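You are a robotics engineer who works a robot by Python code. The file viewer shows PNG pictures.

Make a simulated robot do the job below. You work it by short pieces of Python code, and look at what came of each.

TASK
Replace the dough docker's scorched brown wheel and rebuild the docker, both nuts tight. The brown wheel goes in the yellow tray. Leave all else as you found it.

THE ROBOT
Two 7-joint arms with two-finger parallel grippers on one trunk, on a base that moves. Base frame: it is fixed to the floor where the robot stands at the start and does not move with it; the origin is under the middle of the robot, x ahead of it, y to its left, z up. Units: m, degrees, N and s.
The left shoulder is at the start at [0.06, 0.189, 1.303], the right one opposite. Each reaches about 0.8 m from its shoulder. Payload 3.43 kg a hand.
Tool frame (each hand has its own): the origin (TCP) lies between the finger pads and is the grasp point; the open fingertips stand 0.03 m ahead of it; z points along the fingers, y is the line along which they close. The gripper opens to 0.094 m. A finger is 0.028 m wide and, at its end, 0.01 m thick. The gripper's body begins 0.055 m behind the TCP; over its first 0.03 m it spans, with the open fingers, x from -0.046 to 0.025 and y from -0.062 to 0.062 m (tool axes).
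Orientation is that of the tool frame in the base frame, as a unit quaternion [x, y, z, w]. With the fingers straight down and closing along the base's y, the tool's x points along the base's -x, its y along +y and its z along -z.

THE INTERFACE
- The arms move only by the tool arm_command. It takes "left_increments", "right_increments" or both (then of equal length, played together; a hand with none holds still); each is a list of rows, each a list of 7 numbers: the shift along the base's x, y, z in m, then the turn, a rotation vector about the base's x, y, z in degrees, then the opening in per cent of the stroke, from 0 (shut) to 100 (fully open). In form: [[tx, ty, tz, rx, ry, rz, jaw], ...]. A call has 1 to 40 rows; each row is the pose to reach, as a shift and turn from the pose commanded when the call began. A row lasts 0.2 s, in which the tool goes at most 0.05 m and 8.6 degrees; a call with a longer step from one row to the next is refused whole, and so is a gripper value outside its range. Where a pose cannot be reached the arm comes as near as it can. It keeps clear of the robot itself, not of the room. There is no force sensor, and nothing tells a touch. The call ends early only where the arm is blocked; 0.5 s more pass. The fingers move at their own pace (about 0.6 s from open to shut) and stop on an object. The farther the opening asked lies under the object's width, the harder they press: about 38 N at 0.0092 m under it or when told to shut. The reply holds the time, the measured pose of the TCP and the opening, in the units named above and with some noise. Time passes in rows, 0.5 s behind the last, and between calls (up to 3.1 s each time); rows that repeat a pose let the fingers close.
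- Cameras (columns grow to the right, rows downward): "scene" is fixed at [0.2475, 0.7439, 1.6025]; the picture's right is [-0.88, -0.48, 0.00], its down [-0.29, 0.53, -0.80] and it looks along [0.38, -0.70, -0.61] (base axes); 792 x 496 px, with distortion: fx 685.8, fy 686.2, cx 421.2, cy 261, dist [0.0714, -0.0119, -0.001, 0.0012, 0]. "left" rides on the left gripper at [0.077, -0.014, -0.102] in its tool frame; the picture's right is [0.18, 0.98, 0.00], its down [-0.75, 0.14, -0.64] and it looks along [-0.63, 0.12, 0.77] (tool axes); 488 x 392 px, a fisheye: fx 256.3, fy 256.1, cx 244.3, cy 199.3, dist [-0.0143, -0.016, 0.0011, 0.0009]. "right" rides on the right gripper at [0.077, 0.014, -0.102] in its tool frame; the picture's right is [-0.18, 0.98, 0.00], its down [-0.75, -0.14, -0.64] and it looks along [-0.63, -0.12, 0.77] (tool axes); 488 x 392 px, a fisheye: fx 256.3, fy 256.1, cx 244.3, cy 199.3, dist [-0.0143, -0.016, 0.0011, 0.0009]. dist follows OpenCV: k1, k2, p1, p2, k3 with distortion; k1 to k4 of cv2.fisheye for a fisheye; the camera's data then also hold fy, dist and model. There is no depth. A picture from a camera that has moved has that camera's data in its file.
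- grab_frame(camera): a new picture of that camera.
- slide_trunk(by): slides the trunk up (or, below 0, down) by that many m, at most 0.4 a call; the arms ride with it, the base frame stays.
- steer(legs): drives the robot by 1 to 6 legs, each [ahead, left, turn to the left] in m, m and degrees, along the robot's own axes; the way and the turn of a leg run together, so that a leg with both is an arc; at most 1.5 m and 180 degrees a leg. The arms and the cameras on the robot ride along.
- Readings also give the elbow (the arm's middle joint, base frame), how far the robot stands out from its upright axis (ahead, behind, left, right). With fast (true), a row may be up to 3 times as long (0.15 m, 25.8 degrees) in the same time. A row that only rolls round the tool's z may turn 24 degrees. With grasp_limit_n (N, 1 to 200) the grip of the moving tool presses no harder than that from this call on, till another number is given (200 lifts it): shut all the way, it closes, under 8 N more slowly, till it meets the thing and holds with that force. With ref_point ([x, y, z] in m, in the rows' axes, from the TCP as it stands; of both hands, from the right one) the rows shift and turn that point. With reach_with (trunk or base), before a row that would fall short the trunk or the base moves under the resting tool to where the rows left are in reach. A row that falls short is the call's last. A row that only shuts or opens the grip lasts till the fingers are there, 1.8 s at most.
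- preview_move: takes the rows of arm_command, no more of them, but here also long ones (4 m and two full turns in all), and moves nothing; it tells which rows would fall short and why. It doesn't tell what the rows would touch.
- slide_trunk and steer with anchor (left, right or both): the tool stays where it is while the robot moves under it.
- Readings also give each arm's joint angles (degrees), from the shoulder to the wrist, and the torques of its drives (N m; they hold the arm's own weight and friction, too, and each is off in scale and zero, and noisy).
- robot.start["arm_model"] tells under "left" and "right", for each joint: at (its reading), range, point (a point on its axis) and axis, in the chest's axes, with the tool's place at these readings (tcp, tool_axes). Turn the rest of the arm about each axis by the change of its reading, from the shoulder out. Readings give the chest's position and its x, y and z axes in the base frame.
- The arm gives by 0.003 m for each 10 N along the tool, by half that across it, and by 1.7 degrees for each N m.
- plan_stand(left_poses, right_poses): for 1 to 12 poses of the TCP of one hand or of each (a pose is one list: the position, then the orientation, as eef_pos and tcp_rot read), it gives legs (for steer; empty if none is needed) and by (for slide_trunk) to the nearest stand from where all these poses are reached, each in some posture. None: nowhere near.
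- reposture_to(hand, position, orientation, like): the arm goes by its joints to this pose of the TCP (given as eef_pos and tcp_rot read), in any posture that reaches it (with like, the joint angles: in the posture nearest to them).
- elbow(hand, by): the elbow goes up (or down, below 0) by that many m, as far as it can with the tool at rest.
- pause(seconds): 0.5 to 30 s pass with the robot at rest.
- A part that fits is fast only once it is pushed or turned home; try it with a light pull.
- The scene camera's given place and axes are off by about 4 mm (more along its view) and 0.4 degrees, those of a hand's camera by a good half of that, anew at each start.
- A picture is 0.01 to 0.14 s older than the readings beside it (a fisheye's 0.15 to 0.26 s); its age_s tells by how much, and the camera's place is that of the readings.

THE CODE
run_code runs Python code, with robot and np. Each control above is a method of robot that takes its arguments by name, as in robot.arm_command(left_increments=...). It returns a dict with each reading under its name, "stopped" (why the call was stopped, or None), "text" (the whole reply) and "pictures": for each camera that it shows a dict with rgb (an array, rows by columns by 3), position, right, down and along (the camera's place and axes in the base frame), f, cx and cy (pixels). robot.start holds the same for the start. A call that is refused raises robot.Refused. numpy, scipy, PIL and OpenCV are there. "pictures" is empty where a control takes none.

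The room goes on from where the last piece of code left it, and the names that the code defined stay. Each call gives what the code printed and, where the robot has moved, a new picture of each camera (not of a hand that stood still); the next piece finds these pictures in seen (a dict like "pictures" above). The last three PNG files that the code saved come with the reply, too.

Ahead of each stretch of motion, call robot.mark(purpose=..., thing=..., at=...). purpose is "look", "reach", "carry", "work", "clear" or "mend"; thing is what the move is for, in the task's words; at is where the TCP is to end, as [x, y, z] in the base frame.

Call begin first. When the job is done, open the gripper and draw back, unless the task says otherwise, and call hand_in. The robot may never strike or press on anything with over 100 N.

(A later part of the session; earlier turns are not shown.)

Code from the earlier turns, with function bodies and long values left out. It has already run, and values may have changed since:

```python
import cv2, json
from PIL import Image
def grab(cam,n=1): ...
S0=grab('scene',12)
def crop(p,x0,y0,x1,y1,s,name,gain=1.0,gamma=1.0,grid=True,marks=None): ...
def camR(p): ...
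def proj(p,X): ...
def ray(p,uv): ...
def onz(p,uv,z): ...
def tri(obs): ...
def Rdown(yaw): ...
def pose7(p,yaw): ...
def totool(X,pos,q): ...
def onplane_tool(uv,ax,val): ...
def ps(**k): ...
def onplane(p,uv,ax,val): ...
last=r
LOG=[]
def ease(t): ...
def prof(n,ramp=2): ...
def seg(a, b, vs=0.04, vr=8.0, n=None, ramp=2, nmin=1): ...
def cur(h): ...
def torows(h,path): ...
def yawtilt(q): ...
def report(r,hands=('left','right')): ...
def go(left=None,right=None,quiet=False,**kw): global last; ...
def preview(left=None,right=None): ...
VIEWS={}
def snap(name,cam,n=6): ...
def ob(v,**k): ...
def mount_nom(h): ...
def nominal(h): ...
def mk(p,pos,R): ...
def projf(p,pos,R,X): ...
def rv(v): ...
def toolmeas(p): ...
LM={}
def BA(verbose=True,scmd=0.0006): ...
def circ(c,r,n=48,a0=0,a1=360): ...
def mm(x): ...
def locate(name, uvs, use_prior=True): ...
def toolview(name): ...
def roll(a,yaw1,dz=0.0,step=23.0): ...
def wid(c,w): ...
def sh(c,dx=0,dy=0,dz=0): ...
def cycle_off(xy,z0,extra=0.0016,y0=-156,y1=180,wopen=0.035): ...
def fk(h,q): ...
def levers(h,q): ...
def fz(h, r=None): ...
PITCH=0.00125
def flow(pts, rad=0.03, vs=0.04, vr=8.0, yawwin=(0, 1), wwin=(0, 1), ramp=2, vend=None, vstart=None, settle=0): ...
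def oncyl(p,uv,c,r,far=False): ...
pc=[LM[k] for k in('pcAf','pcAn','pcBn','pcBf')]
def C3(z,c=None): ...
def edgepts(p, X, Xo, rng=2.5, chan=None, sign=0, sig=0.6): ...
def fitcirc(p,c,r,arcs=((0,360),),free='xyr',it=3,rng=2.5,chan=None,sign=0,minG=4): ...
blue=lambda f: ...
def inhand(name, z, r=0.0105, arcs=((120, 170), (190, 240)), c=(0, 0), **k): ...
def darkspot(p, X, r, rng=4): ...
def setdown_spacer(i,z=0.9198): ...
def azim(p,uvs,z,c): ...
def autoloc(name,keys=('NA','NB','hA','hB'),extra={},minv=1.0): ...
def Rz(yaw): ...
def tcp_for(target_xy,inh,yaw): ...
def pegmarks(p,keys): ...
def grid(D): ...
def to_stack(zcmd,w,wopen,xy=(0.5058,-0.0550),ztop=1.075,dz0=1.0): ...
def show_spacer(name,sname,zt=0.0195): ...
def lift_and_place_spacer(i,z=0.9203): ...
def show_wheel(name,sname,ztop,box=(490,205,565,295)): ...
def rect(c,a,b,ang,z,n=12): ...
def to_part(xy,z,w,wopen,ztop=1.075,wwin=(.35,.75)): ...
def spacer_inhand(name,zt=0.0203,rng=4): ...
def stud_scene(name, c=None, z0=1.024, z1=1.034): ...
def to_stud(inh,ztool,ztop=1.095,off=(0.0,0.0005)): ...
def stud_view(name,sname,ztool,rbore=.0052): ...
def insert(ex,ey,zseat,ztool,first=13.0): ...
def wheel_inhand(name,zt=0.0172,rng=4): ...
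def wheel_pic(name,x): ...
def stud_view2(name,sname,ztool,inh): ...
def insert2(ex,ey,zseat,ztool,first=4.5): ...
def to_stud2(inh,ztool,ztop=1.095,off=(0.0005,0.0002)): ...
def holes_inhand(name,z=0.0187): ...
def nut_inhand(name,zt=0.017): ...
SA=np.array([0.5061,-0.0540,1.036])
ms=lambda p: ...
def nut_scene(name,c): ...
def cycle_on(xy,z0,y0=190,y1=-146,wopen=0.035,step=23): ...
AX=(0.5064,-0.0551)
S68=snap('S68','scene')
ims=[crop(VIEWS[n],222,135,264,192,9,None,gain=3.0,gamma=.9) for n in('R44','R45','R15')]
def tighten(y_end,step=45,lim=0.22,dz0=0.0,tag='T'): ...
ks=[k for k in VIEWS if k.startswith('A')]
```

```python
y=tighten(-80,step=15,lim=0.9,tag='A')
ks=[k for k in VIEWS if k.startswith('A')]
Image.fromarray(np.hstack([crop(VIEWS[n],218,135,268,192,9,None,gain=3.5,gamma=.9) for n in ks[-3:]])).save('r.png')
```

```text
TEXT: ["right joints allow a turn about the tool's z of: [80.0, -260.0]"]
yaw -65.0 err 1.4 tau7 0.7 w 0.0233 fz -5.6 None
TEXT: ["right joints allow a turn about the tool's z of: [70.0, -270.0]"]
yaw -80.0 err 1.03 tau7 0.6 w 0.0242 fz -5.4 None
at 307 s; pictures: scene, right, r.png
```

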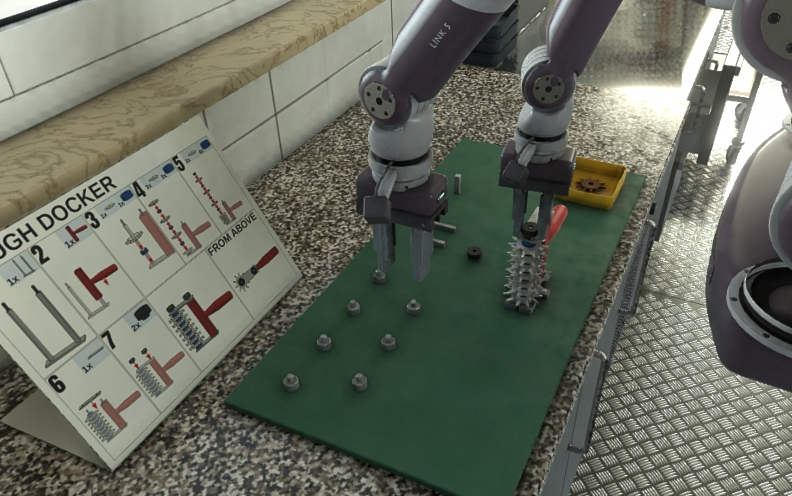

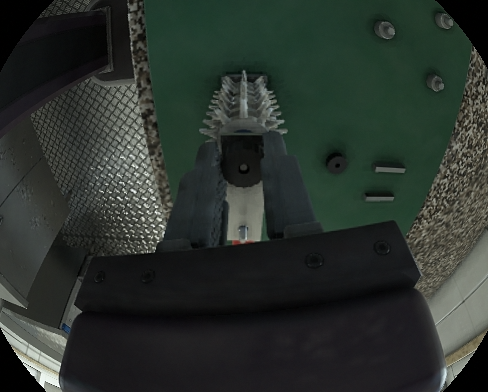

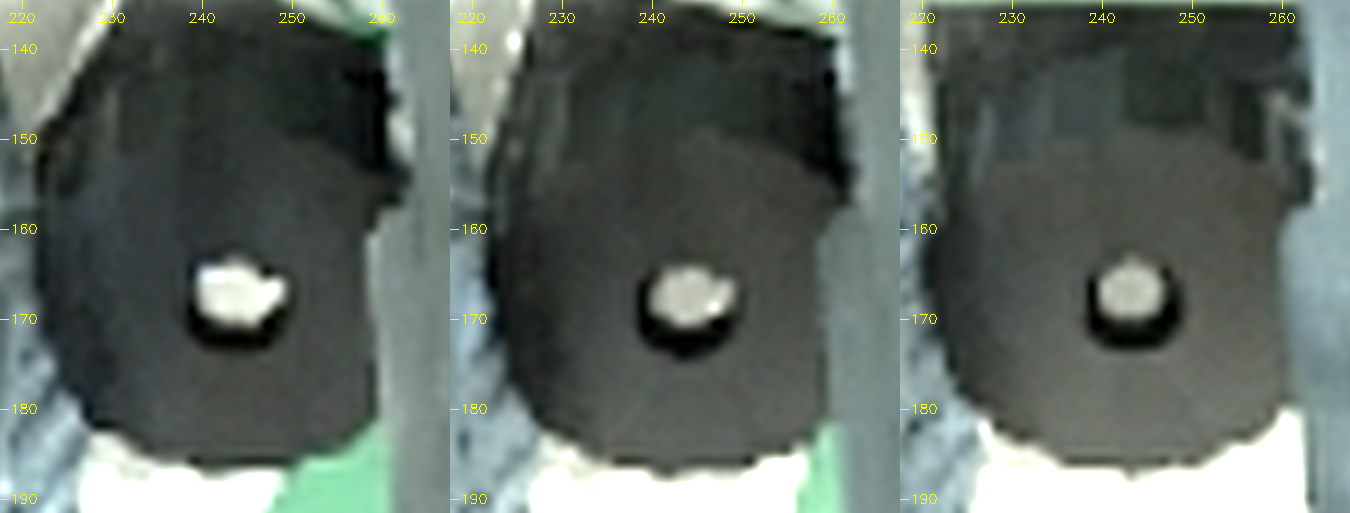

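```python
robot.mark(purpose="reach",thing="handle-side nut",at=[0.6219,-0.1262,0.924])
c=cur('right'); c1=wid(c,0.038); t=(0.6225,-0.1270)
path=[c1]+flow([c1,[c[0],c[1],1.085],[t[0],t[1],1.085],[t[0],t[1],0.9236,176,0.038]],rad=[0.014,0.06],yawwin=(.03,.82),vr=8.4,vend=0.012,settle=1)
print(len(path))
if len(path)<=40:
    r=go(right=path); print(fz('right'))
    R46=snap('R46','right',8); S69=snap('S69','scene'); x=nut_inhand('R46',.0168); tv=toolview('R46')
    a=crop(R46,200,120,290,200,7,None,gain=2.2,gamma=.8,marks=[(proj(tv,circ(x[:3]*1e-3,.0127,36)),(255,0,0))]); b=crop(S69,500,195,564,251,10,None,gain=1.2,gamma=.9); b0=crop(S0,500,195,564,251,10,None,gain=1.2,gamma=.9)
    Image.fromarray(np.hstack([a,b,b0])).save('r.png'); print(nut_scene('S69',[*SA[:2],1.038]),nut_scene('S0',[*SA[:2],1.038]))
```

```text
39
right cmd [ 0.6225 -0.127   0.9236] 176.0 | err mm [-1.3  1.   0.3] yawerr -0.01 tilt [-0.23 -0.11] w 0.0385
   q [-8.0, 60.7, 28.6, 63.5, -0.2, 27.2, -167.7] tau [-0.17, -11.2, -10.91, -4.11, -0.01, -0.05, 0.11]
t 315.3 stopped None chest [0.1141, -0.0001, 1.3099]
TEXT: ["right joints allow a turn about the tool's z of: [340.0, 0.0]"]
(-1.5, array([-1.8, -0.6, -3. ]))
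nut hole px [242.86 164.23] tool [ 1.67  0.21 16.8 ] edge fit [ 1.57  0.1  16.8   3.22] 73 0.12
(array([530.8, 223.3]), np.float64(1.042), np.float32(13.8)) (array([529., 225.]), np.float64(1.039), np.float32(10.4))
at 315 s; pictures: scene, right, r.png
```

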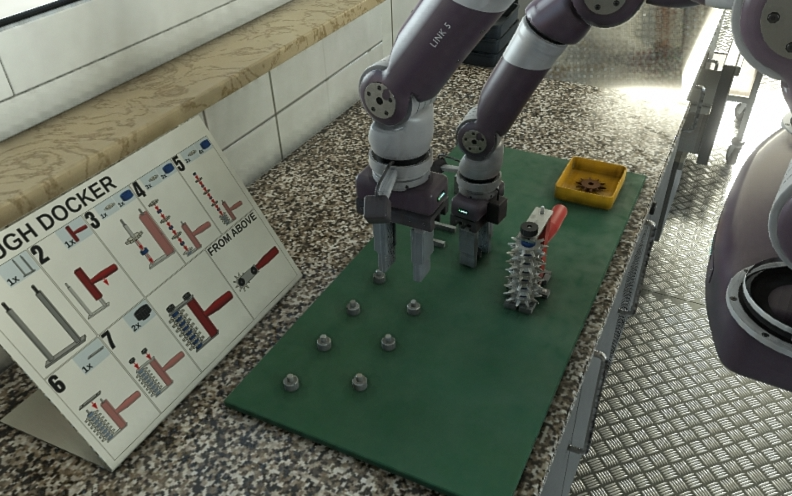

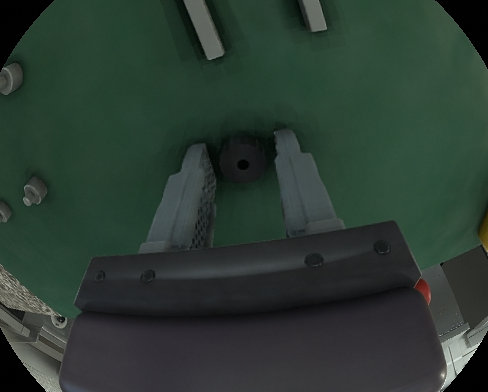

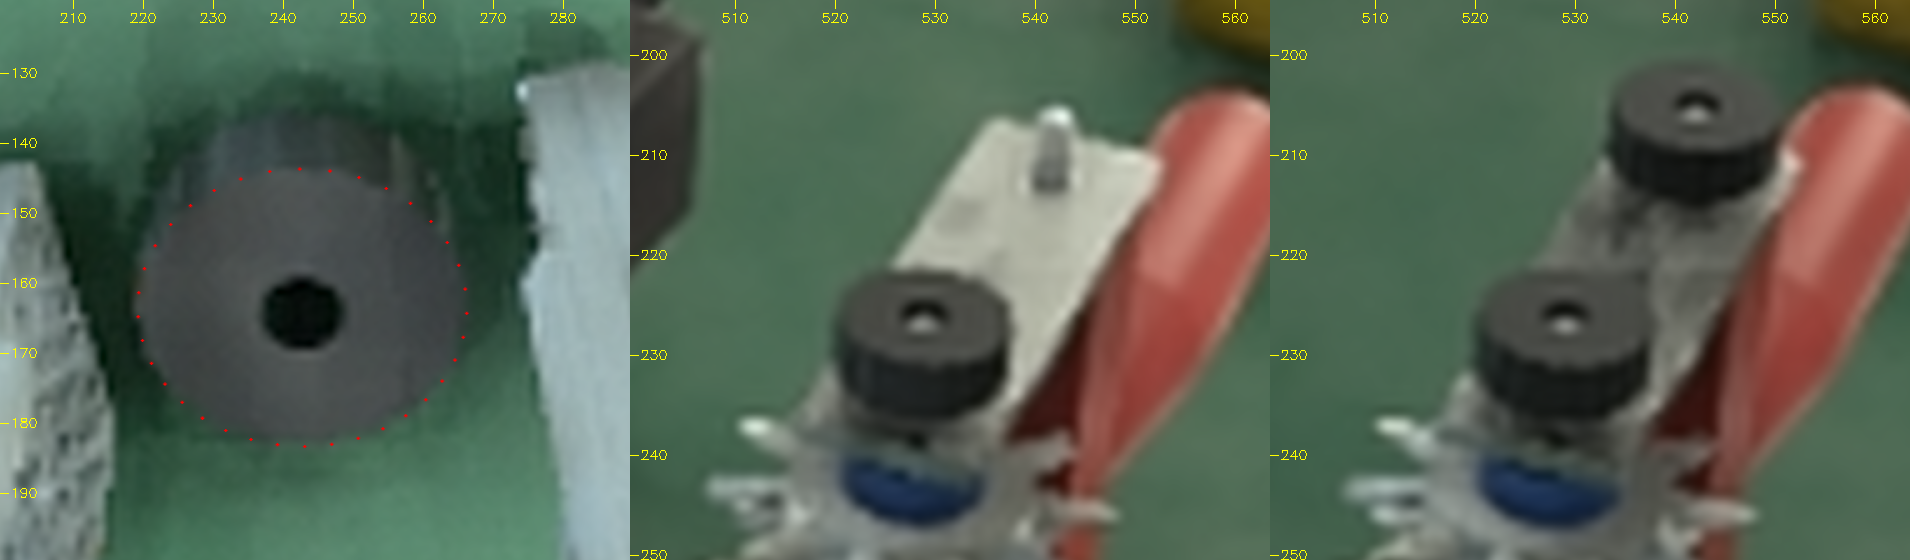

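```python
robot.mark(purpose="carry",thing="handle-side nut onto its stud",at=[0.5094,-0.116,1.060])
b=wid(sh(cur('right'),1.4,-0.1,0),0.030)
r=go(right=[b,wid(b,0)])
R47=snap('R47','right',8); p=locate('R47',{}); ZN=float(np.clip(p['T'][0][2]-LM['NB'][2],.0162,.0174)); print(ZN); x=nut_inhand('R47',ZN); INH=x[:2]
SB=np.array([0.5093,-0.1159,1.036])
if 0.022<last['right_grip_width']<0.027:
    c=cur('right'); t=tcp_for(SB,INH,180)-np.array([-0.0005,0.0010]); print(t)
    path=flow([c,[c[0],c[1],1.095],[t[0],t[1],1.095],[t[0],t[1],1.0372+0.014+ZN-0.0005,180,0]],rad=[0.05,0.016],yawwin=(.6,.85),vend=0.007,vstart=0.01,settle=2)
    r=go(right=path); print(fz('right'))
    R48=snap('R48','right',10); S70=snap('S70','scene'); p=locate('R48',{}); x=nut_inhand('R48',ZN); INH=x[:2]
    A=LM['A']
    ms=[(proj(p,np.vstack([circ(A,.0127,30),circ(A,.0032,12),circ(SB-mm(12),.003,12),circ(LM['scrF'],.004,12)]+[np.linspace(pc[i-1],pc[i],20) for i in range(4)])),(255,0,0))]
    crop(p,120,60,290,205,7,'r.png',gain=1.6,gamma=.7,marks=ms)
    print('nut A seen at',fitcirc(p,A,.0127,arcs=((100,260),),free='xy')[:3])
```

```text
right cmd [ 0.6239 -0.1271  0.9236] 176.0 | err mm [-1.5  0.1 -0.8] yawerr -0.01 tilt [-0.23 -0.11] w 0.0231
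   q [-8.0, 61.3, 28.2, 62.9, -0.2, 27.7, -167.8] tau [0.06, -11.15, -11.05, -4.07, -0.08, -0.05, 0.13]
t 316.0 stopped None chest [0.1141, -0.0001, 1.3099]
TEXT: ["right joints allow a turn about the tool's z of: [340.0, 0.0]"]
R47 tcp [ 0.6228 -0.1268  0.9225] tcp-cmd [-1.07  0.29 -1.13] d [0. 0. 0. 0. 0. 0.] res 
0.0162
nut hole px [243.05 166.33] tool [ 0.7   0.13 16.2 ] edge fit [ 0.75 -0.18 16.2   3.19] 73 0.13
[ 0.5091 -0.1171]
right cmd [ 0.5091 -0.1171  1.0669] 180.0 | err mm [-1.1  1.5  0.6] yawerr 0.0 tilt [ 0.   -0.34] w 0.0231
   q [-12.4, 20.6, 38.1, 99.4, -0.8, 21.9, -166.7] tau [-0.01, -7.62, -10.51, -3.95, -0.01, 0.11, 0.1]
t 319.5 stopped None chest [0.1124, 0.0004, 1.3104]
TEXT: ["right joints allow a turn about the tool's z of: [340.0, 0.0]"]
(-0.2, array([-0.3,  0.2, -1.1]))
R48 tcp [ 0.5082 -0.1155  1.0677] tcp-cmd [-0.89  1.58  0.76] d [0. 0. 0. 0. 0. 0.] res 
nut hole px [249.05 166.93] tool [-0.28  3.25 16.2 ] edge fit [-0.6   3.28 16.2   3.92] 32 0.39
nut A seen at (array([ 0.5056, -0.0536,  1.0374,  0.0127]), 29, 0.38)
at 320 s; pictures: scene, right, r.png
```

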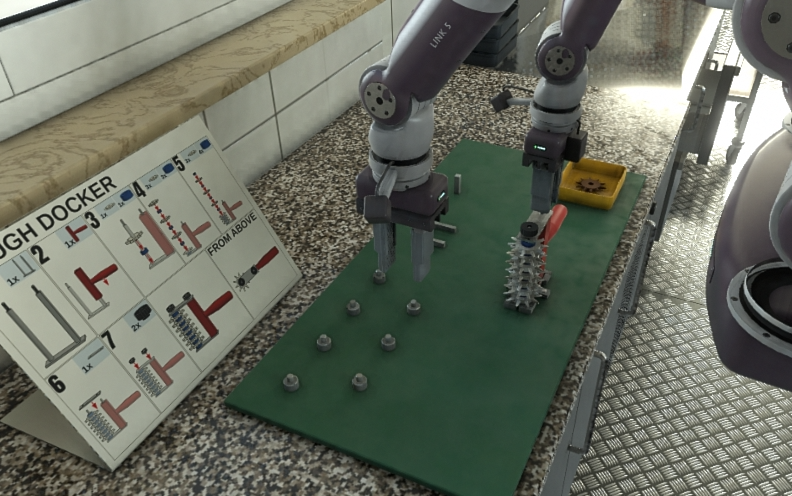

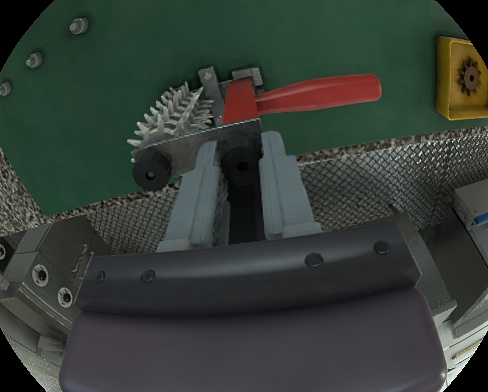

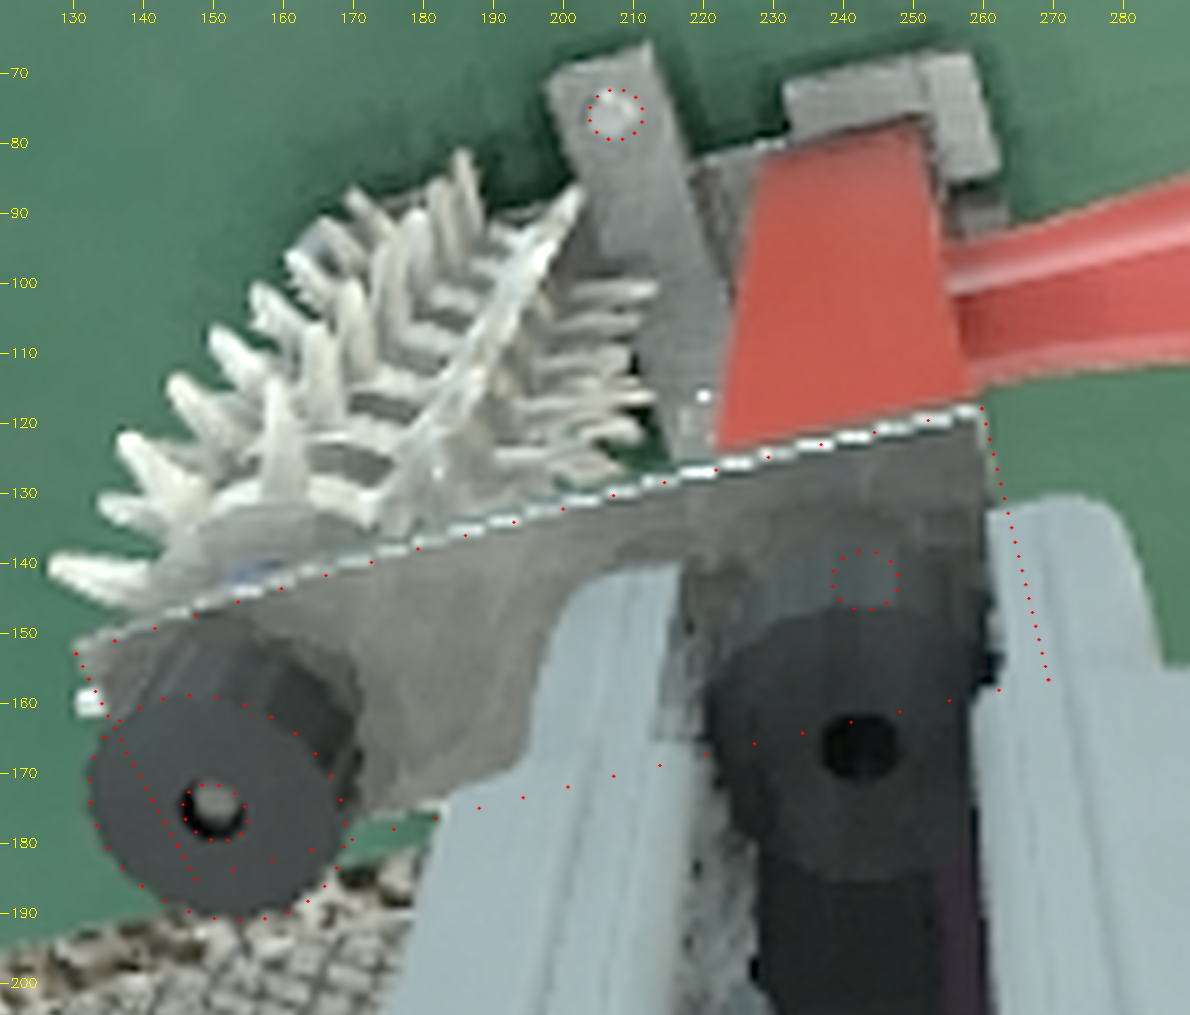

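```python
print(cur('right'),cur('left'))
print(SA,SB,PITCH)
```

```text
[  0.5091  -0.1171   1.0669 180.       0.    ] [  0.585   0.17    1.11  -86.6     0.036]
[ 0.5061 -0.054   1.036 ] [ 0.5093 -0.1159  1.036 ] 0.00125
at 320 s; pictures: none, as the robot has not moved
```

```python
p=snap('R49','right',6); s=snap('S49','scene',6)
crop(p,140,90,350,300,4,'a.png',gamma=0.8)
crop(s,470,150,600,280,7,'b.png',gamma=0.8)
print(last['right_eef_pos'],last['right_joint torques'],fz('right'))
# look at the log for nut A screwing
for i,l in enumerate(LOG[-30:]):
    c=l['cmd']['right']; r=l['r']
    print(len(LOG)-30+i,np.round(c['p'],4),round(c['yaw'],1),round(c['w'],3),r['right_eef_pos'],r['right_grip_width'],r['right_joint torques'][6],fz('right',r)[0])
```

```text
[0.508, -0.1156, 1.0675] [-0.01, -7.62, -10.51, -3.95, -0.01, 0.11, 0.1] (-0.2, array([-0.3,  0.2, -1.1]))
74 [ 0.51 -0.26  1.11] 3.4 0.042 [0.5096, -0.2587, 1.1112] 0.0421 0.1 -0.1
75 [ 0.51 -0.26  1.11] 3.4 0.042 [0.5098, -0.2584, 1.1112] 0.0421 0.15 -0.3
76 [ 0.51 -0.26  1.11] 3.4 0.042 [0.5098, -0.2591, 1.111] 0.0421 0.09 -0.3
77 [ 0.51 -0.26  1.11] 3.4 0.042 [0.5099, -0.2592, 1.111] 0.0421 0.11 0.1
78 [ 0.51 -0.26  1.11] 3.4 0.042 [0.51, -0.2593, 1.1111] 0.0421 0.13 -0.1
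79 [ 0.7008 -0.1531  0.9245] 93.4 0.042 [0.6996, -0.1533, 0.925] 0.0421 0.13 -1.7
80 [ 0.7013 -0.1526  0.9245] 93.4 0.0 [0.7009, -0.1524, 0.9256] 0.0271 0.12 -2.0
81 [ 0.508  -0.0866  1.0597] 93.4 0.0 [0.5073, -0.0855, 1.0601] 0.0271 0.1 0.6
82 [ 0.5088 -0.0864  1.0532] 93.4 0.0 [0.5066, -0.0843, 1.0548] 0.0271 0.05 0.7
83 [ 0.5088 -0.0864  1.0408] 93.4 0.0 [0.5085, -0.0851, 1.041] 0.0271 0.09 -2.8
84 [ 0.6188 -0.062   0.9231] 184.0 0.038 [0.6187, -0.0622, 0.9224] 0.0383 0.13 -1.0
85 [ 0.619  -0.0617  0.9234] 184.0 0.0 [0.6172, -0.0604, 0.924] 0.0247 0.11 -1.0
86 [ 0.507  -0.0549  1.0677] 190.0 0.0 [0.5064, -0.0533, 1.0684] 0.0247 0.08 0.1
87 [ 0.5071 -0.0545  1.0617] 190.0 0.0 [0.5071, -0.0538, 1.0644] 0.0247 0.13 -10.2
88 [ 0.5067 -0.0549  1.0625] 120.0 0.0 [0.5062, -0.0535, 1.0614] 0.0247 0.11 0.5
89 [ 0.5065 -0.0551  1.0575] 95.0 0.0 [0.5051, -0.0546, 1.0572] 0.0247 0.1 -2.0
90 [ 0.5065 -0.0551  1.0566] -146.0 0.0 [0.5061, -0.0542, 1.0582] 0.0247 0.11 3.5
91 [ 0.5064 -0.0551  1.0555] -146.0 0.0 [0.5057, -0.0547, 1.0557] 0.0239 0.16 0.8
92 [ 0.5064 -0.0551  1.0544] -146.0 0.0 [0.5064, -0.054, 1.0544] 0.0243 0.09 0.5
93 [ 0.5064 -0.0551  1.0539] -146.0 0.0 [0.5059, -0.054, 1.0545] 0.0244 0.13 0.7
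94 [ 0.5064 -0.0551  1.0538] 100.0 0.0 [0.505, -0.0546, 1.0563] 0.024 0.14 -6.2
95 [ 0.5064 -0.0551  1.0546] 40.0 0.0 [0.5047, -0.0548, 1.0562] 0.024 0.12 -0.9
96 [ 0.5064 -0.0551  1.0544] -20.0 0.0 [0.505, -0.0544, 1.0561] 0.0233 0.3 -2.5
97 [ 0.5064 -0.0551  1.0543] -35.0 0.0 [0.5065, -0.0543, 1.0547] 0.0232 0.38 0.0
98 [ 0.5064 -0.0551  1.0543] -50.0 0.0 [0.5065, -0.054, 1.0547] 0.0232 0.56 -4.1
99 [ 0.5064 -0.0551  1.0542] -65.0 0.0 [0.5039, -0.0527, 1.0555] 0.0233 0.7 -5.6
100 [ 0.5064 -0.0551  1.0542] -80.0 0.0 [0.5045, -0.0546, 1.0544] 0.0242 0.6 -5.4
101 [ 0.6225 -0.127   0.9236] 176.0 0.038 [0.6212, -0.126, 0.9239] 0.0385 0.11 -1.5
102 [ 0.6239 -0.1271  0.9236] 176.0 0.0 [0.6224, -0.127, 0.9228] 0.0231 0.13 -1.6
103 [ 0.5091 -0.1171  1.0669] 180.0 0.0 [0.508, -0.1156, 1.0675] 0.0231 0.1 -0.2
at 320 s; pictures: a.png, b.png
```

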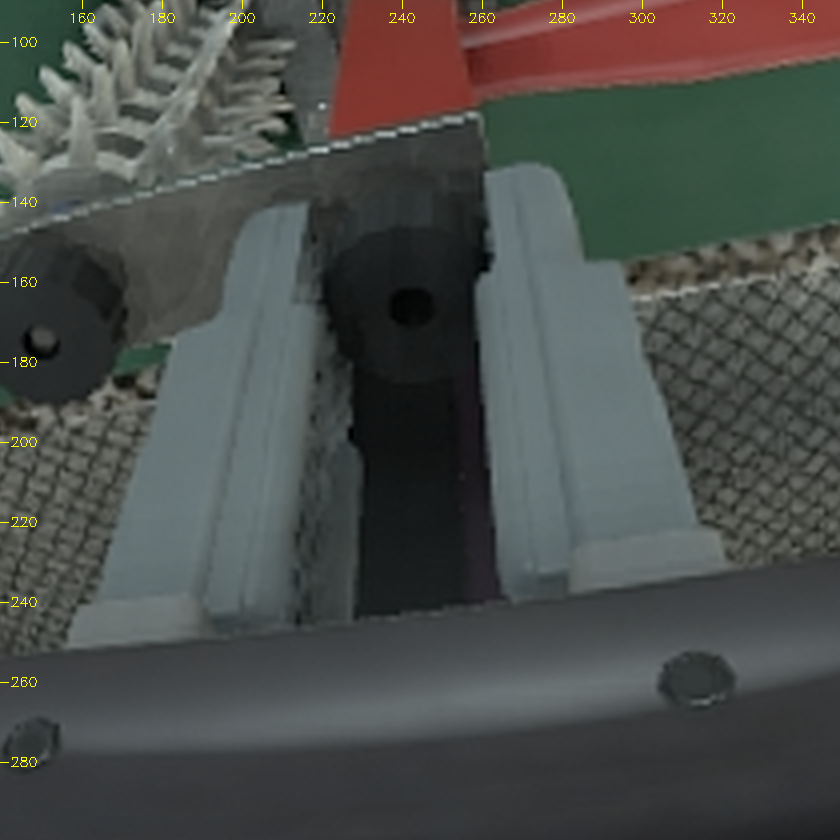

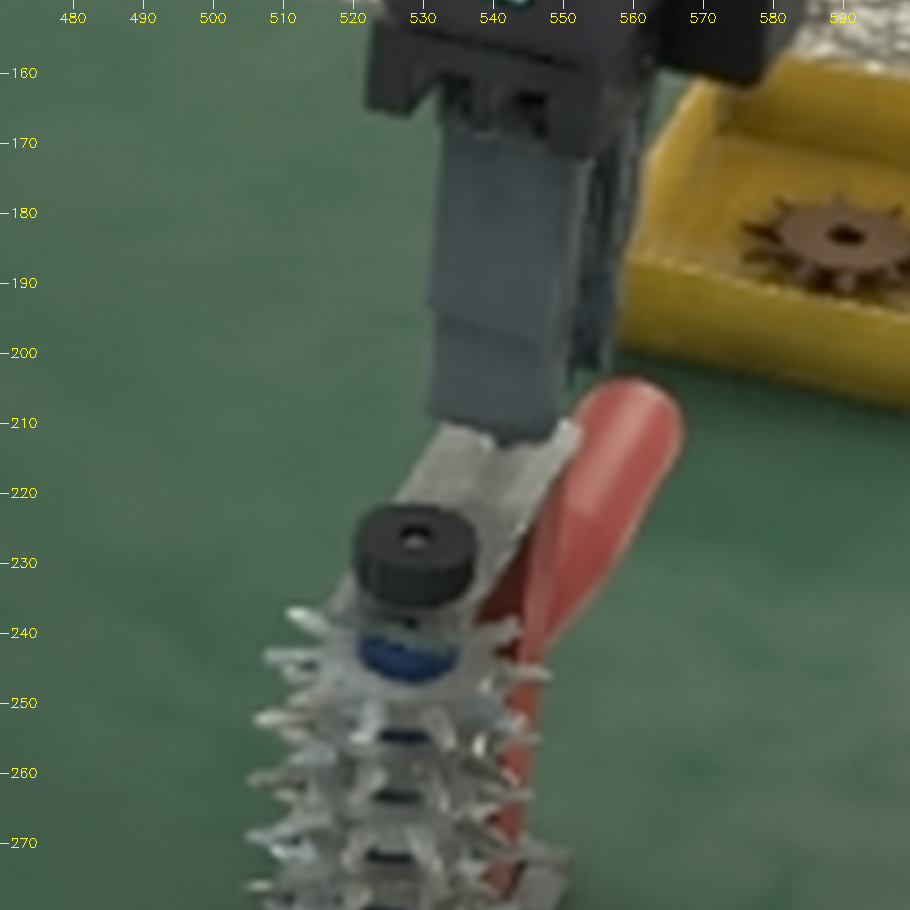

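```python
robot.mark(purpose="work", thing="handle-side nut (screw on)", at=[0.5093,-0.116,1.058])
c=cur('right')
path=[np.array([0.5094,-0.1174,1.0660,174,0]),np.array([0.5095,-0.1173,1.0650,162,0]),np.array([0.5095,-0.1171,1.0640,150,0]),np.array([0.5095,-0.1169,1.0630,138,0]),np.array([0.5095,-0.1167,1.0622,128,0]),np.array([0.5095,-0.1166,1.0616,120,0])]
# rows that also shift may turn only 8.6 deg unless treated as pure rolls: check what the interface accepts
try:
    r=go(right=path)
except robot.Refused as e:
    print('refused',e)
print(fz('right'))
p=snap('R50','right',6); s=snap('S50','scene',4)
crop(p,140,90,350,300,4,'a.png',gamma=0.8)
crop(s,470,150,600,280,7,'b.png',gamma=0.8)
```

```text
right cmd [ 0.5095 -0.1166  1.0616] 120.0 | err mm [ 0.   0.  -0.3] yawerr -0.0 tilt [-0.26  0.02] w 0.0231
   q [-12.0, 21.8, 38.3, 98.5, 0.4, 21.7, -108.3] tau [0.21, -7.84, -10.11, -4.03, -0.1, 0.01, 0.1]
t 321.2 stopped None chest [0.1127, 0.0008, 1.3102]
TEXT: ["right joints allow a turn about the tool's z of: [280.0, -60.0]"]
(-0.4, array([ 0. , -1.1, -0. ]))
at 321 s; pictures: scene, right, a.png, b.png
```

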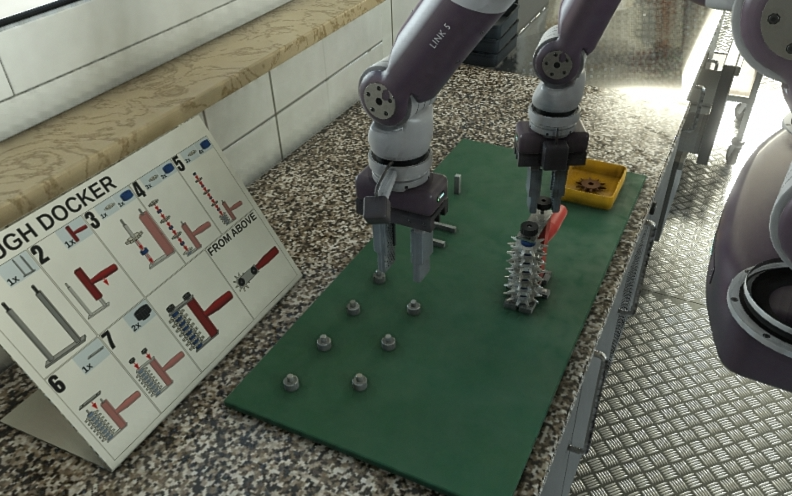

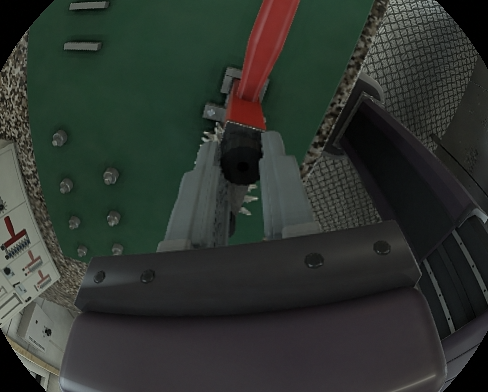

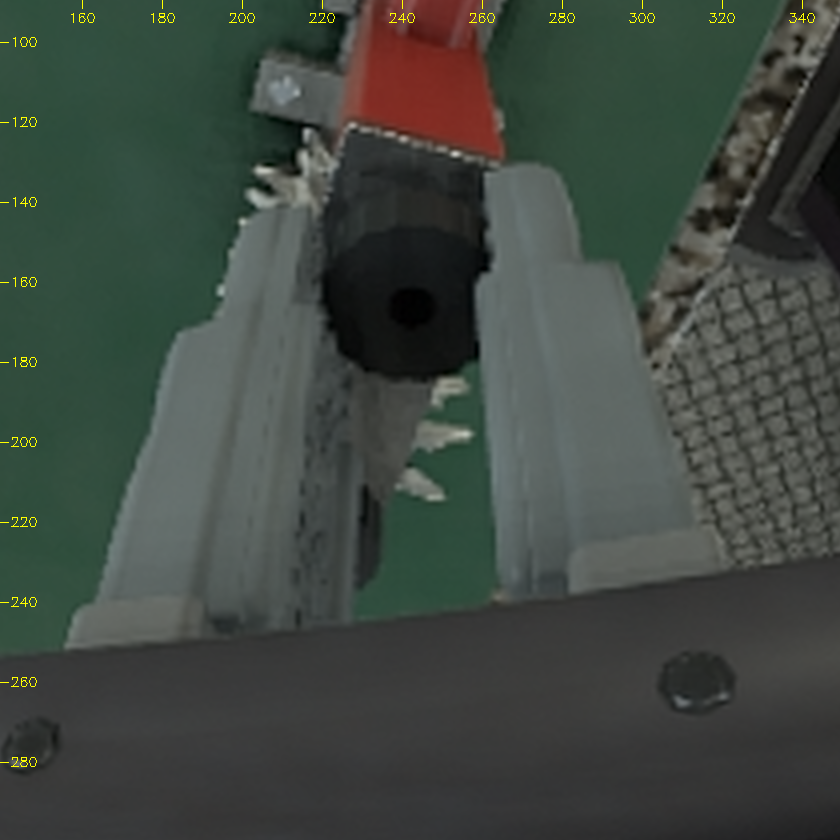

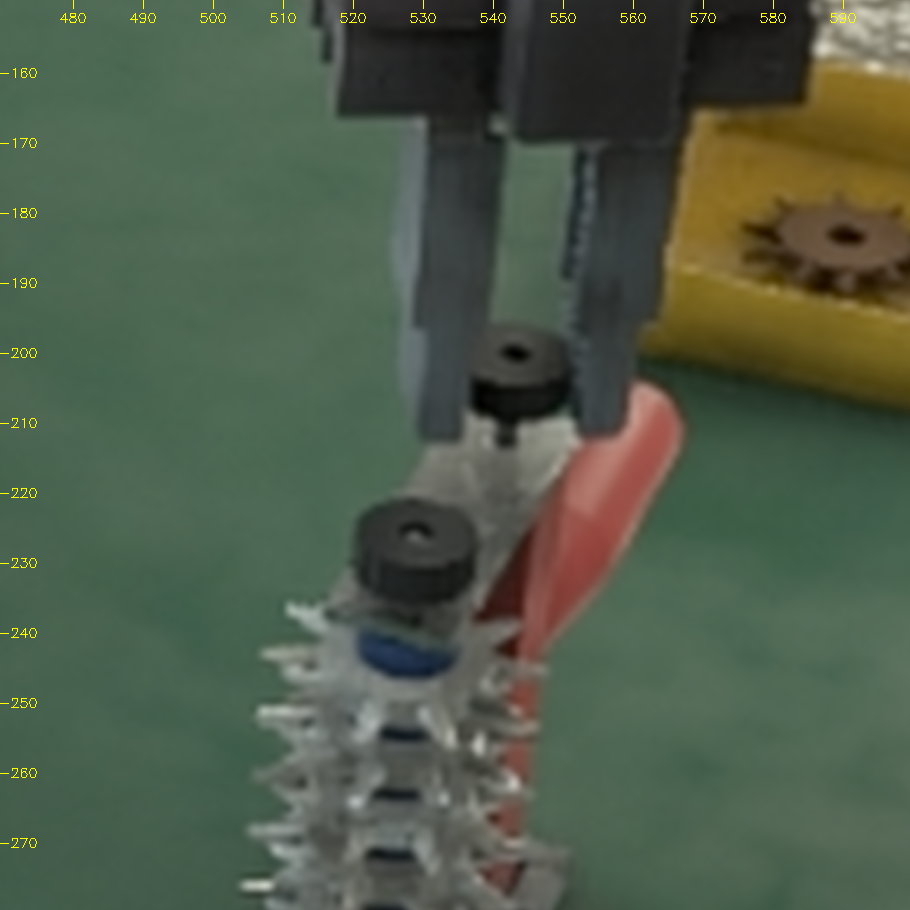

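```python
c=cur('right')
path=[np.array([0.5095,-0.1166,1.0603,112,0]),np.array([0.5096,-0.1166,1.0588,102,0]),np.array([0.5096,-0.1166,1.0576,90,0])]
path+=[np.array([0.5097,-0.1167,1.0575,70,0])]
r=go(right=path); print(fz('right'))
if fz('right')[0]>-7 and not r['stopped']:
    c=cur('right'); b=np.array([0.5097,-0.1168,1.0566,-156,0])
    path=seg(c,b,vr=23,ramp=1)+[b]
    r=go(right=path); print(fz('right'))
p=snap('R51','right',6); s=snap('S51','scene',4)
crop(p,140,90,350,300,4,'a.png',gamma=0.8)
crop(s,470,150,600,280,7,'b.png',gamma=0.8)
```

```text
right cmd [ 0.5097 -0.1167  1.0575] 70.0 | err mm [0.3 0.3 0.4] yawerr 0.21 tilt [-0.13  0.19] w 0.0231
   q [-12.2, 22.1, 38.7, 98.3, 0.3, 20.8, -58.2] tau [0.28, -7.76, -10.33, -3.58, -0.18, 0.23, 0.07]
t 322.3 stopped None chest [0.1126, 0.0005, 1.3104]
TEXT: ["right joints allow a turn about the tool's z of: [230.0, -110.0]"]
(-0.6, array([-0.3, -0.3, -3.4]))
right cmd [ 0.5097 -0.1168  1.0566] -156.0 | err mm [-1.5  0.5  0.2] yawerr 0.24 tilt [0.22 0.05] w 0.0231
   q [-12.2, 21.9, 39.1, 98.4, -0.2, 20.4, 168.2] tau [-0.69, -7.44, -10.93, -3.78, 0.08, 0.33, 0.15]
t 325.1 stopped None chest [0.1124, 0.0, 1.3104]
TEXT: ["right joints allow a turn about the tool's z of: [0.0, -340.0]"]
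(-0.1, array([-1.1,  1.8, -1.7]))
at 325 s; pictures: scene, right, a.png, b.png
```

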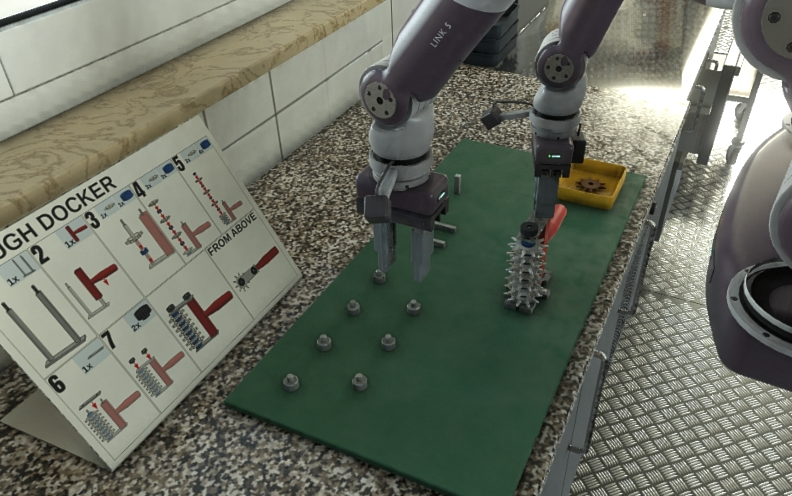

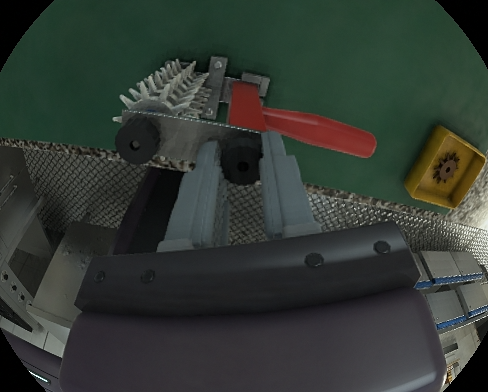

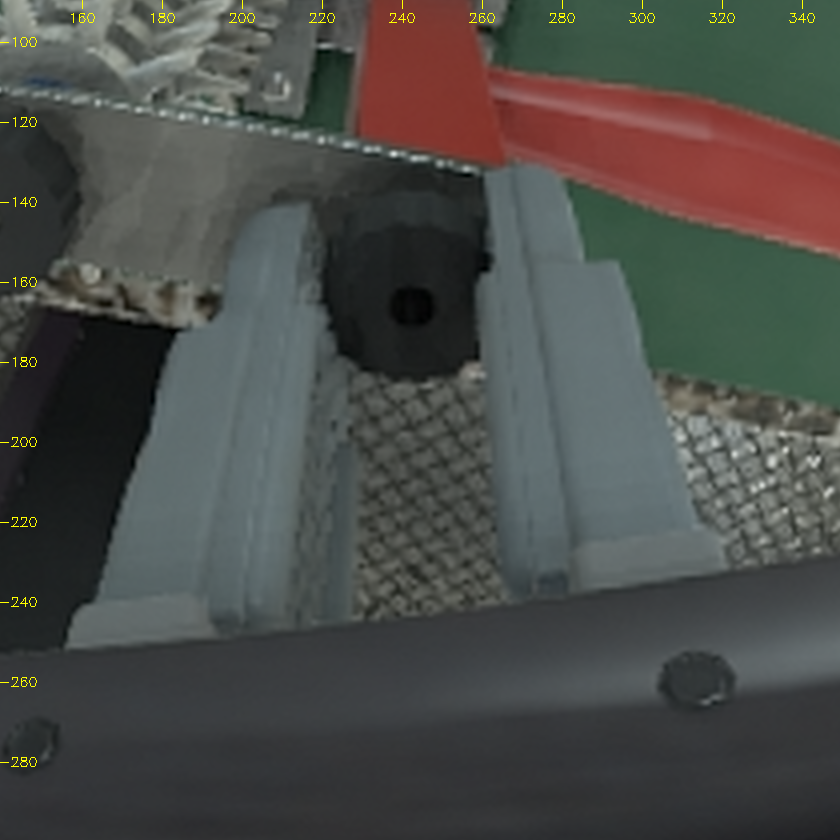

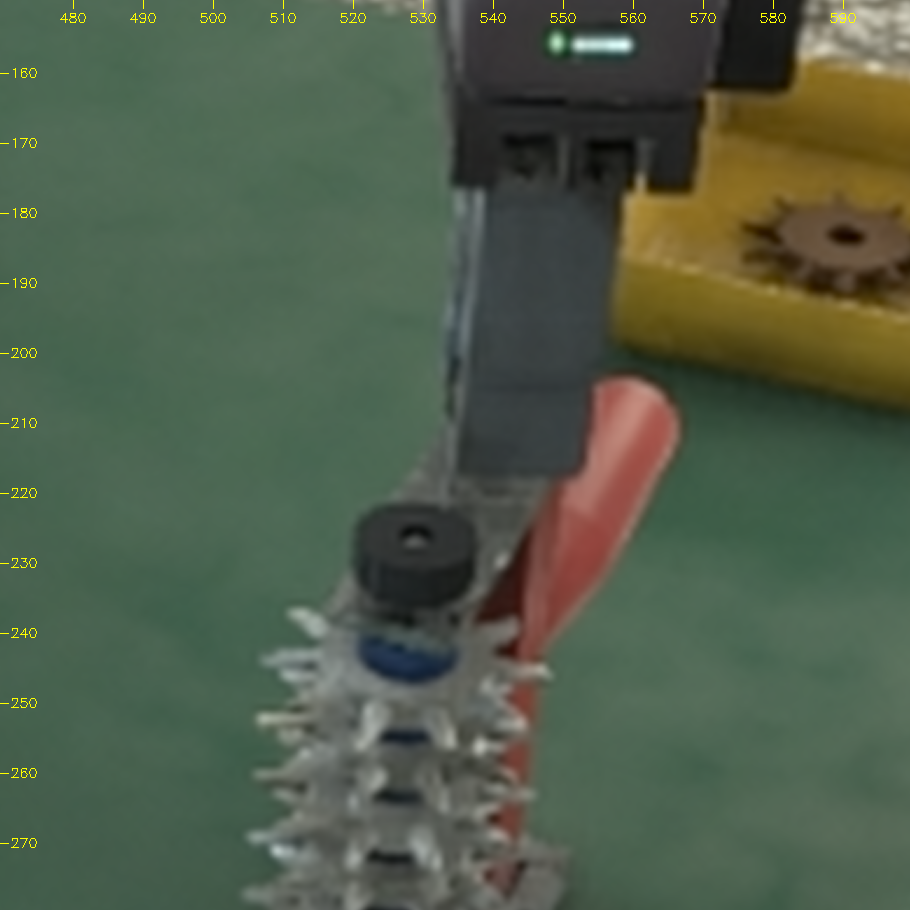

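```python
r=cycle_on((0.5097,-0.1168),1.0565,y0=180,y1=-156); print(fz('right'))
p=snap('R52','right',6); s=snap('S52','scene',4)
crop(p,140,90,350,300,4,'a.png',gamma=0.8)
crop(s,470,150,600,280,7,'b.png',gamma=0.8)
ims=[crop(VIEWS[k],222,146,262,186,10,None,gain=2.0,gamma=0.7) for k in ['R51','R52']]
Image.fromarray(np.hstack(ims)).save('c.png')
```

```text
right cmd [ 0.5097 -0.1168  1.0553] -156.0 | err mm [-0.6  0.6 -1. ] yawerr 0.01 tilt [ 0.14 -0.09] w 0.0247
   q [-12.3, 22.7, 38.0, 99.1, -0.6, 19.7, 168.8] tau [-0.2, -7.76, -9.7, -3.15, 0.04, 0.36, 0.13]
t 333.6 stopped None chest [0.1126, 0.0002, 1.3104]
TEXT: ["right joints allow a turn about the tool's z of: [0.0, -340.0]"]
(-1.6, array([-0.4, -2.4, -6.5]))
at 334 s; pictures: scene, a.png, b.png, c.png
```

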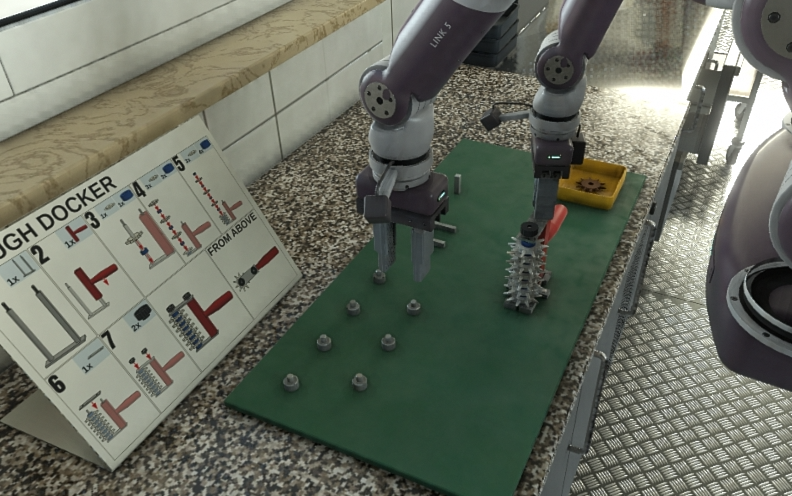

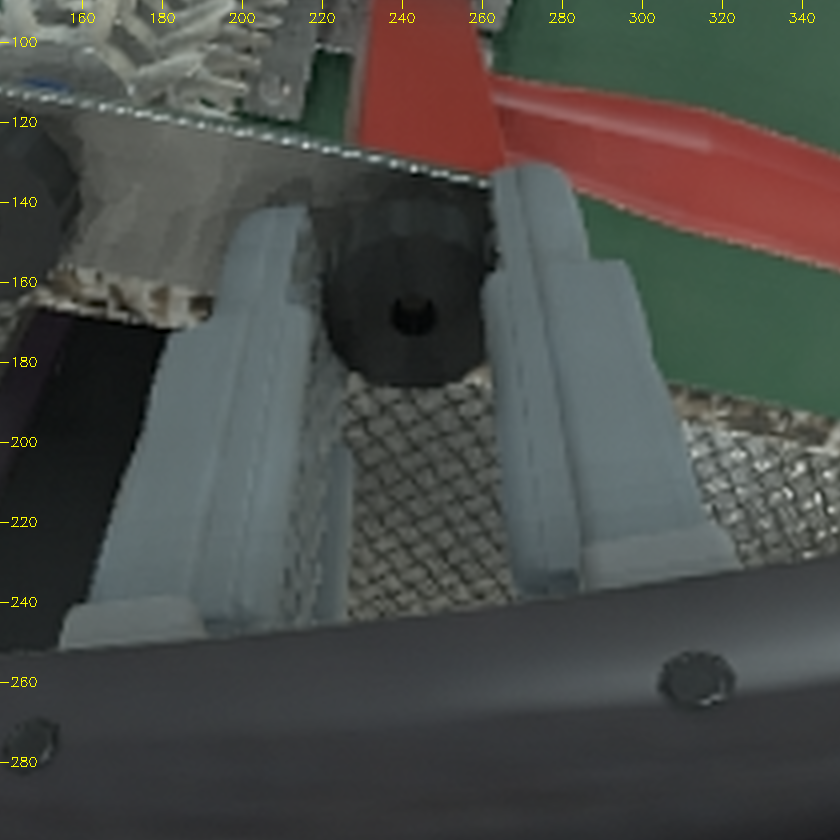

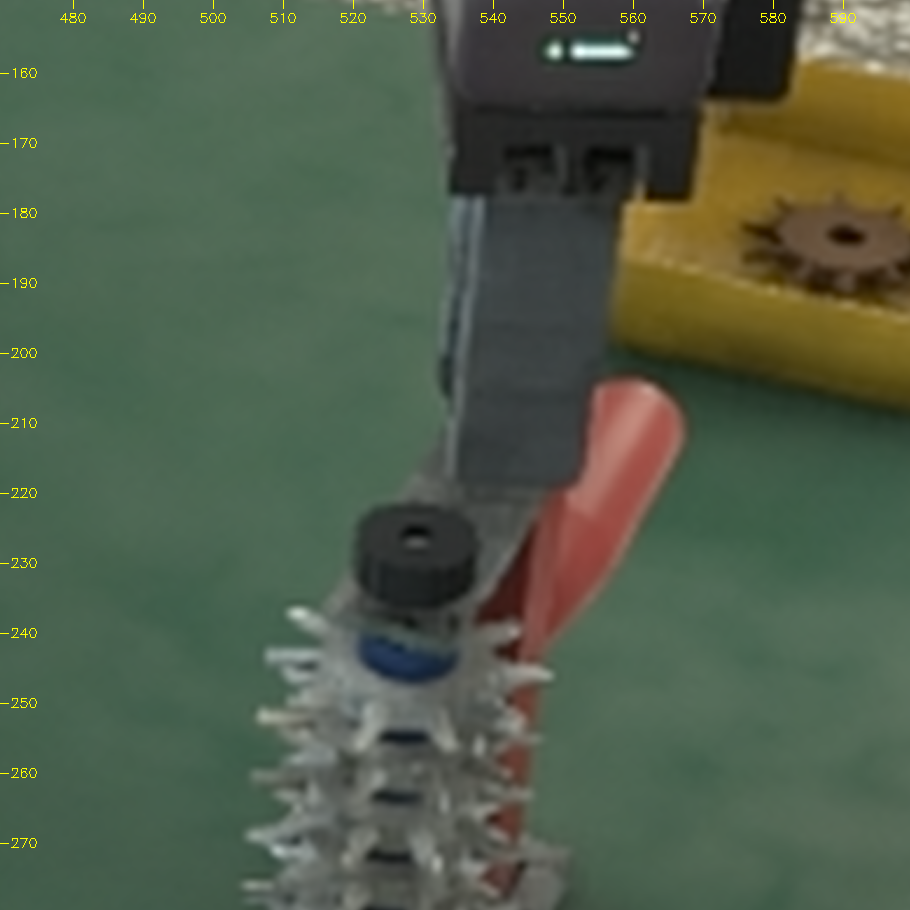

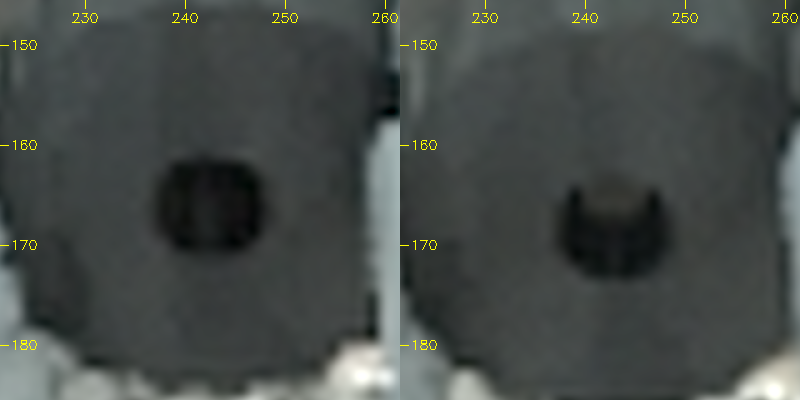

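```python
ks=list(VIEWS.keys()); print(ks[-40:])
sel=[k for k in ks[-32:] if VIEWS[k].get('cam')=='right' and VIEWS[k]['cmd'][2]<1.06 and VIEWS[k]['cmd'][2]>1.05]
ims=[]
for k in sel:
    c=crop(VIEWS[k],228,152,258,182,8,None,gain=2.0,gamma=0.7); cv2.putText(c,k+' %d %.4f'%(VIEWS[k]['cmd'][3],VIEWS[k]['tcp'][2]),(20,230),0,.5,(255,255,255),1); ims.append(c)
while len(ims)%4: ims.append(ims[0]*0)
Image.fromarray(np.vstack([np.hstack(ims[i:i+4]) for i in range(0,len(ims),4)])).save('c.png')
```

```text
['L49', 'S60', 'R31', 'S61', 'R32', 'R33', 'S62', 'R34', 'S63', 'R35', 'S64', 'R36', 'R37', 'S65', 'R38', 'R39', 'S66', 'R40', 'S67', 'R41', 'R42', 'R43', 'R44', 'R45', 'S68', 'A40', 'A-20', 'A-35', 'A-50', 'A-65', 'A-80', 'R46', 'S69', 'R47', 'R48', 'S70', 'R49', 'R50', 'R51', 'R52']
at 334 s; pictures: c.png
```

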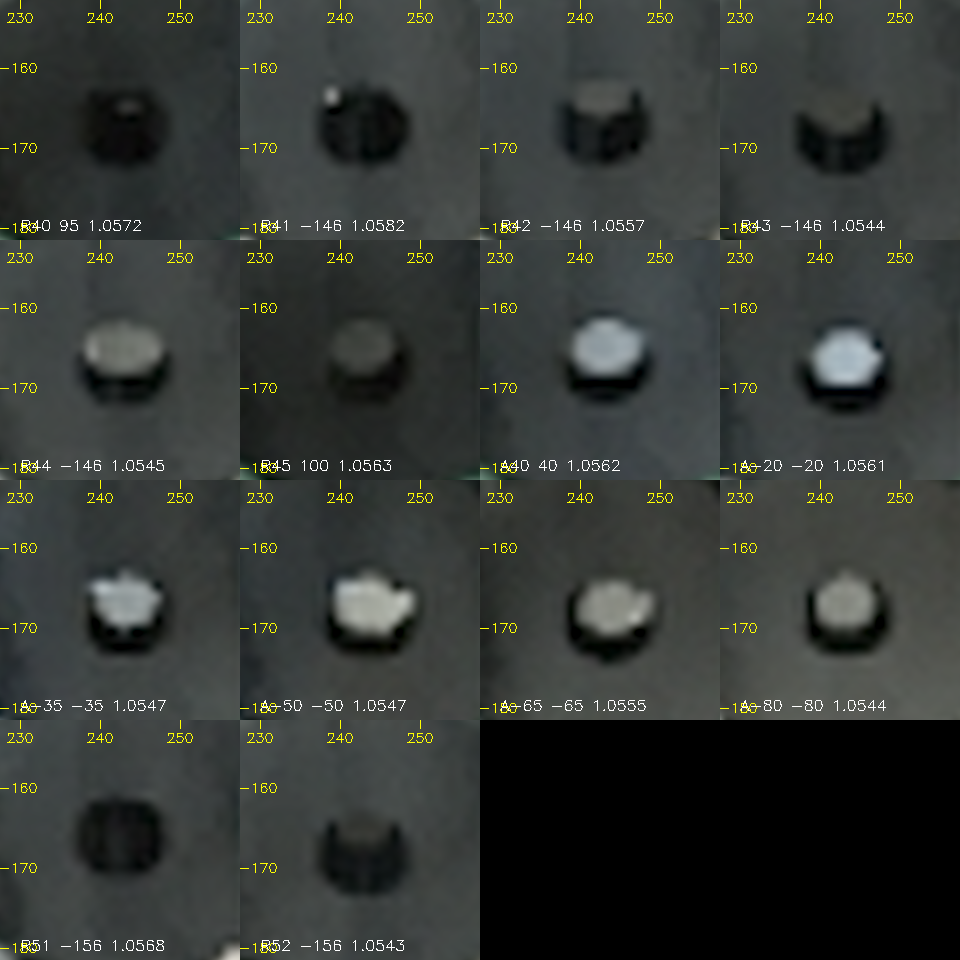

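```python
r=cycle_on((0.5097,-0.1168),1.0558,y0=180,y1=-156); print(fz('right'))
p=snap('R53','right',6)
crop(p,140,90,350,300,4,'a.png',gamma=0.8)
def holes(sel,f='c.png'):
    ims=[]
    for k in sel:
        c=crop(VIEWS[k],228,152,258,182,8,None,gain=2.0,gamma=0.7); cv2.putText(c,k+' %d %.4f'%(VIEWS[k]['cmd'][3],VIEWS[k]['tcp'][2]),(45,210),0,.5,(255,255,255),1); ims.append(c)
    while len(ims)%4: ims.append(ims[0]*0)
    Image.fromarray(np.vstack([np.hstack(ims[i:i+4]) for i in range(0,len(ims),4)])).save(f)
holes(['R41','R42','R43','R44','R51','R52','R53'])
```

```text
right cmd [ 0.5097 -0.1168  1.0546] -156.0 | err mm [-1.2  0.4  0.6] yawerr 0.01 tilt [0.22 0.05] w 0.0233
   q [-12.1, 23.4, 37.4, 99.4, 0.0, 19.6, 168.1] tau [0.21, -7.7, -11.35, -4.18, -0.15, 0.12, 0.14]
t 341.7 stopped None chest [0.1124, 0.0004, 1.3104]
TEXT: ["right joints allow a turn about the tool's z of: [0.0, -340.0]"]
(1.1, array([-0.6,  3.6,  2. ]))
at 342 s; pictures: scene, a.png, c.png
```

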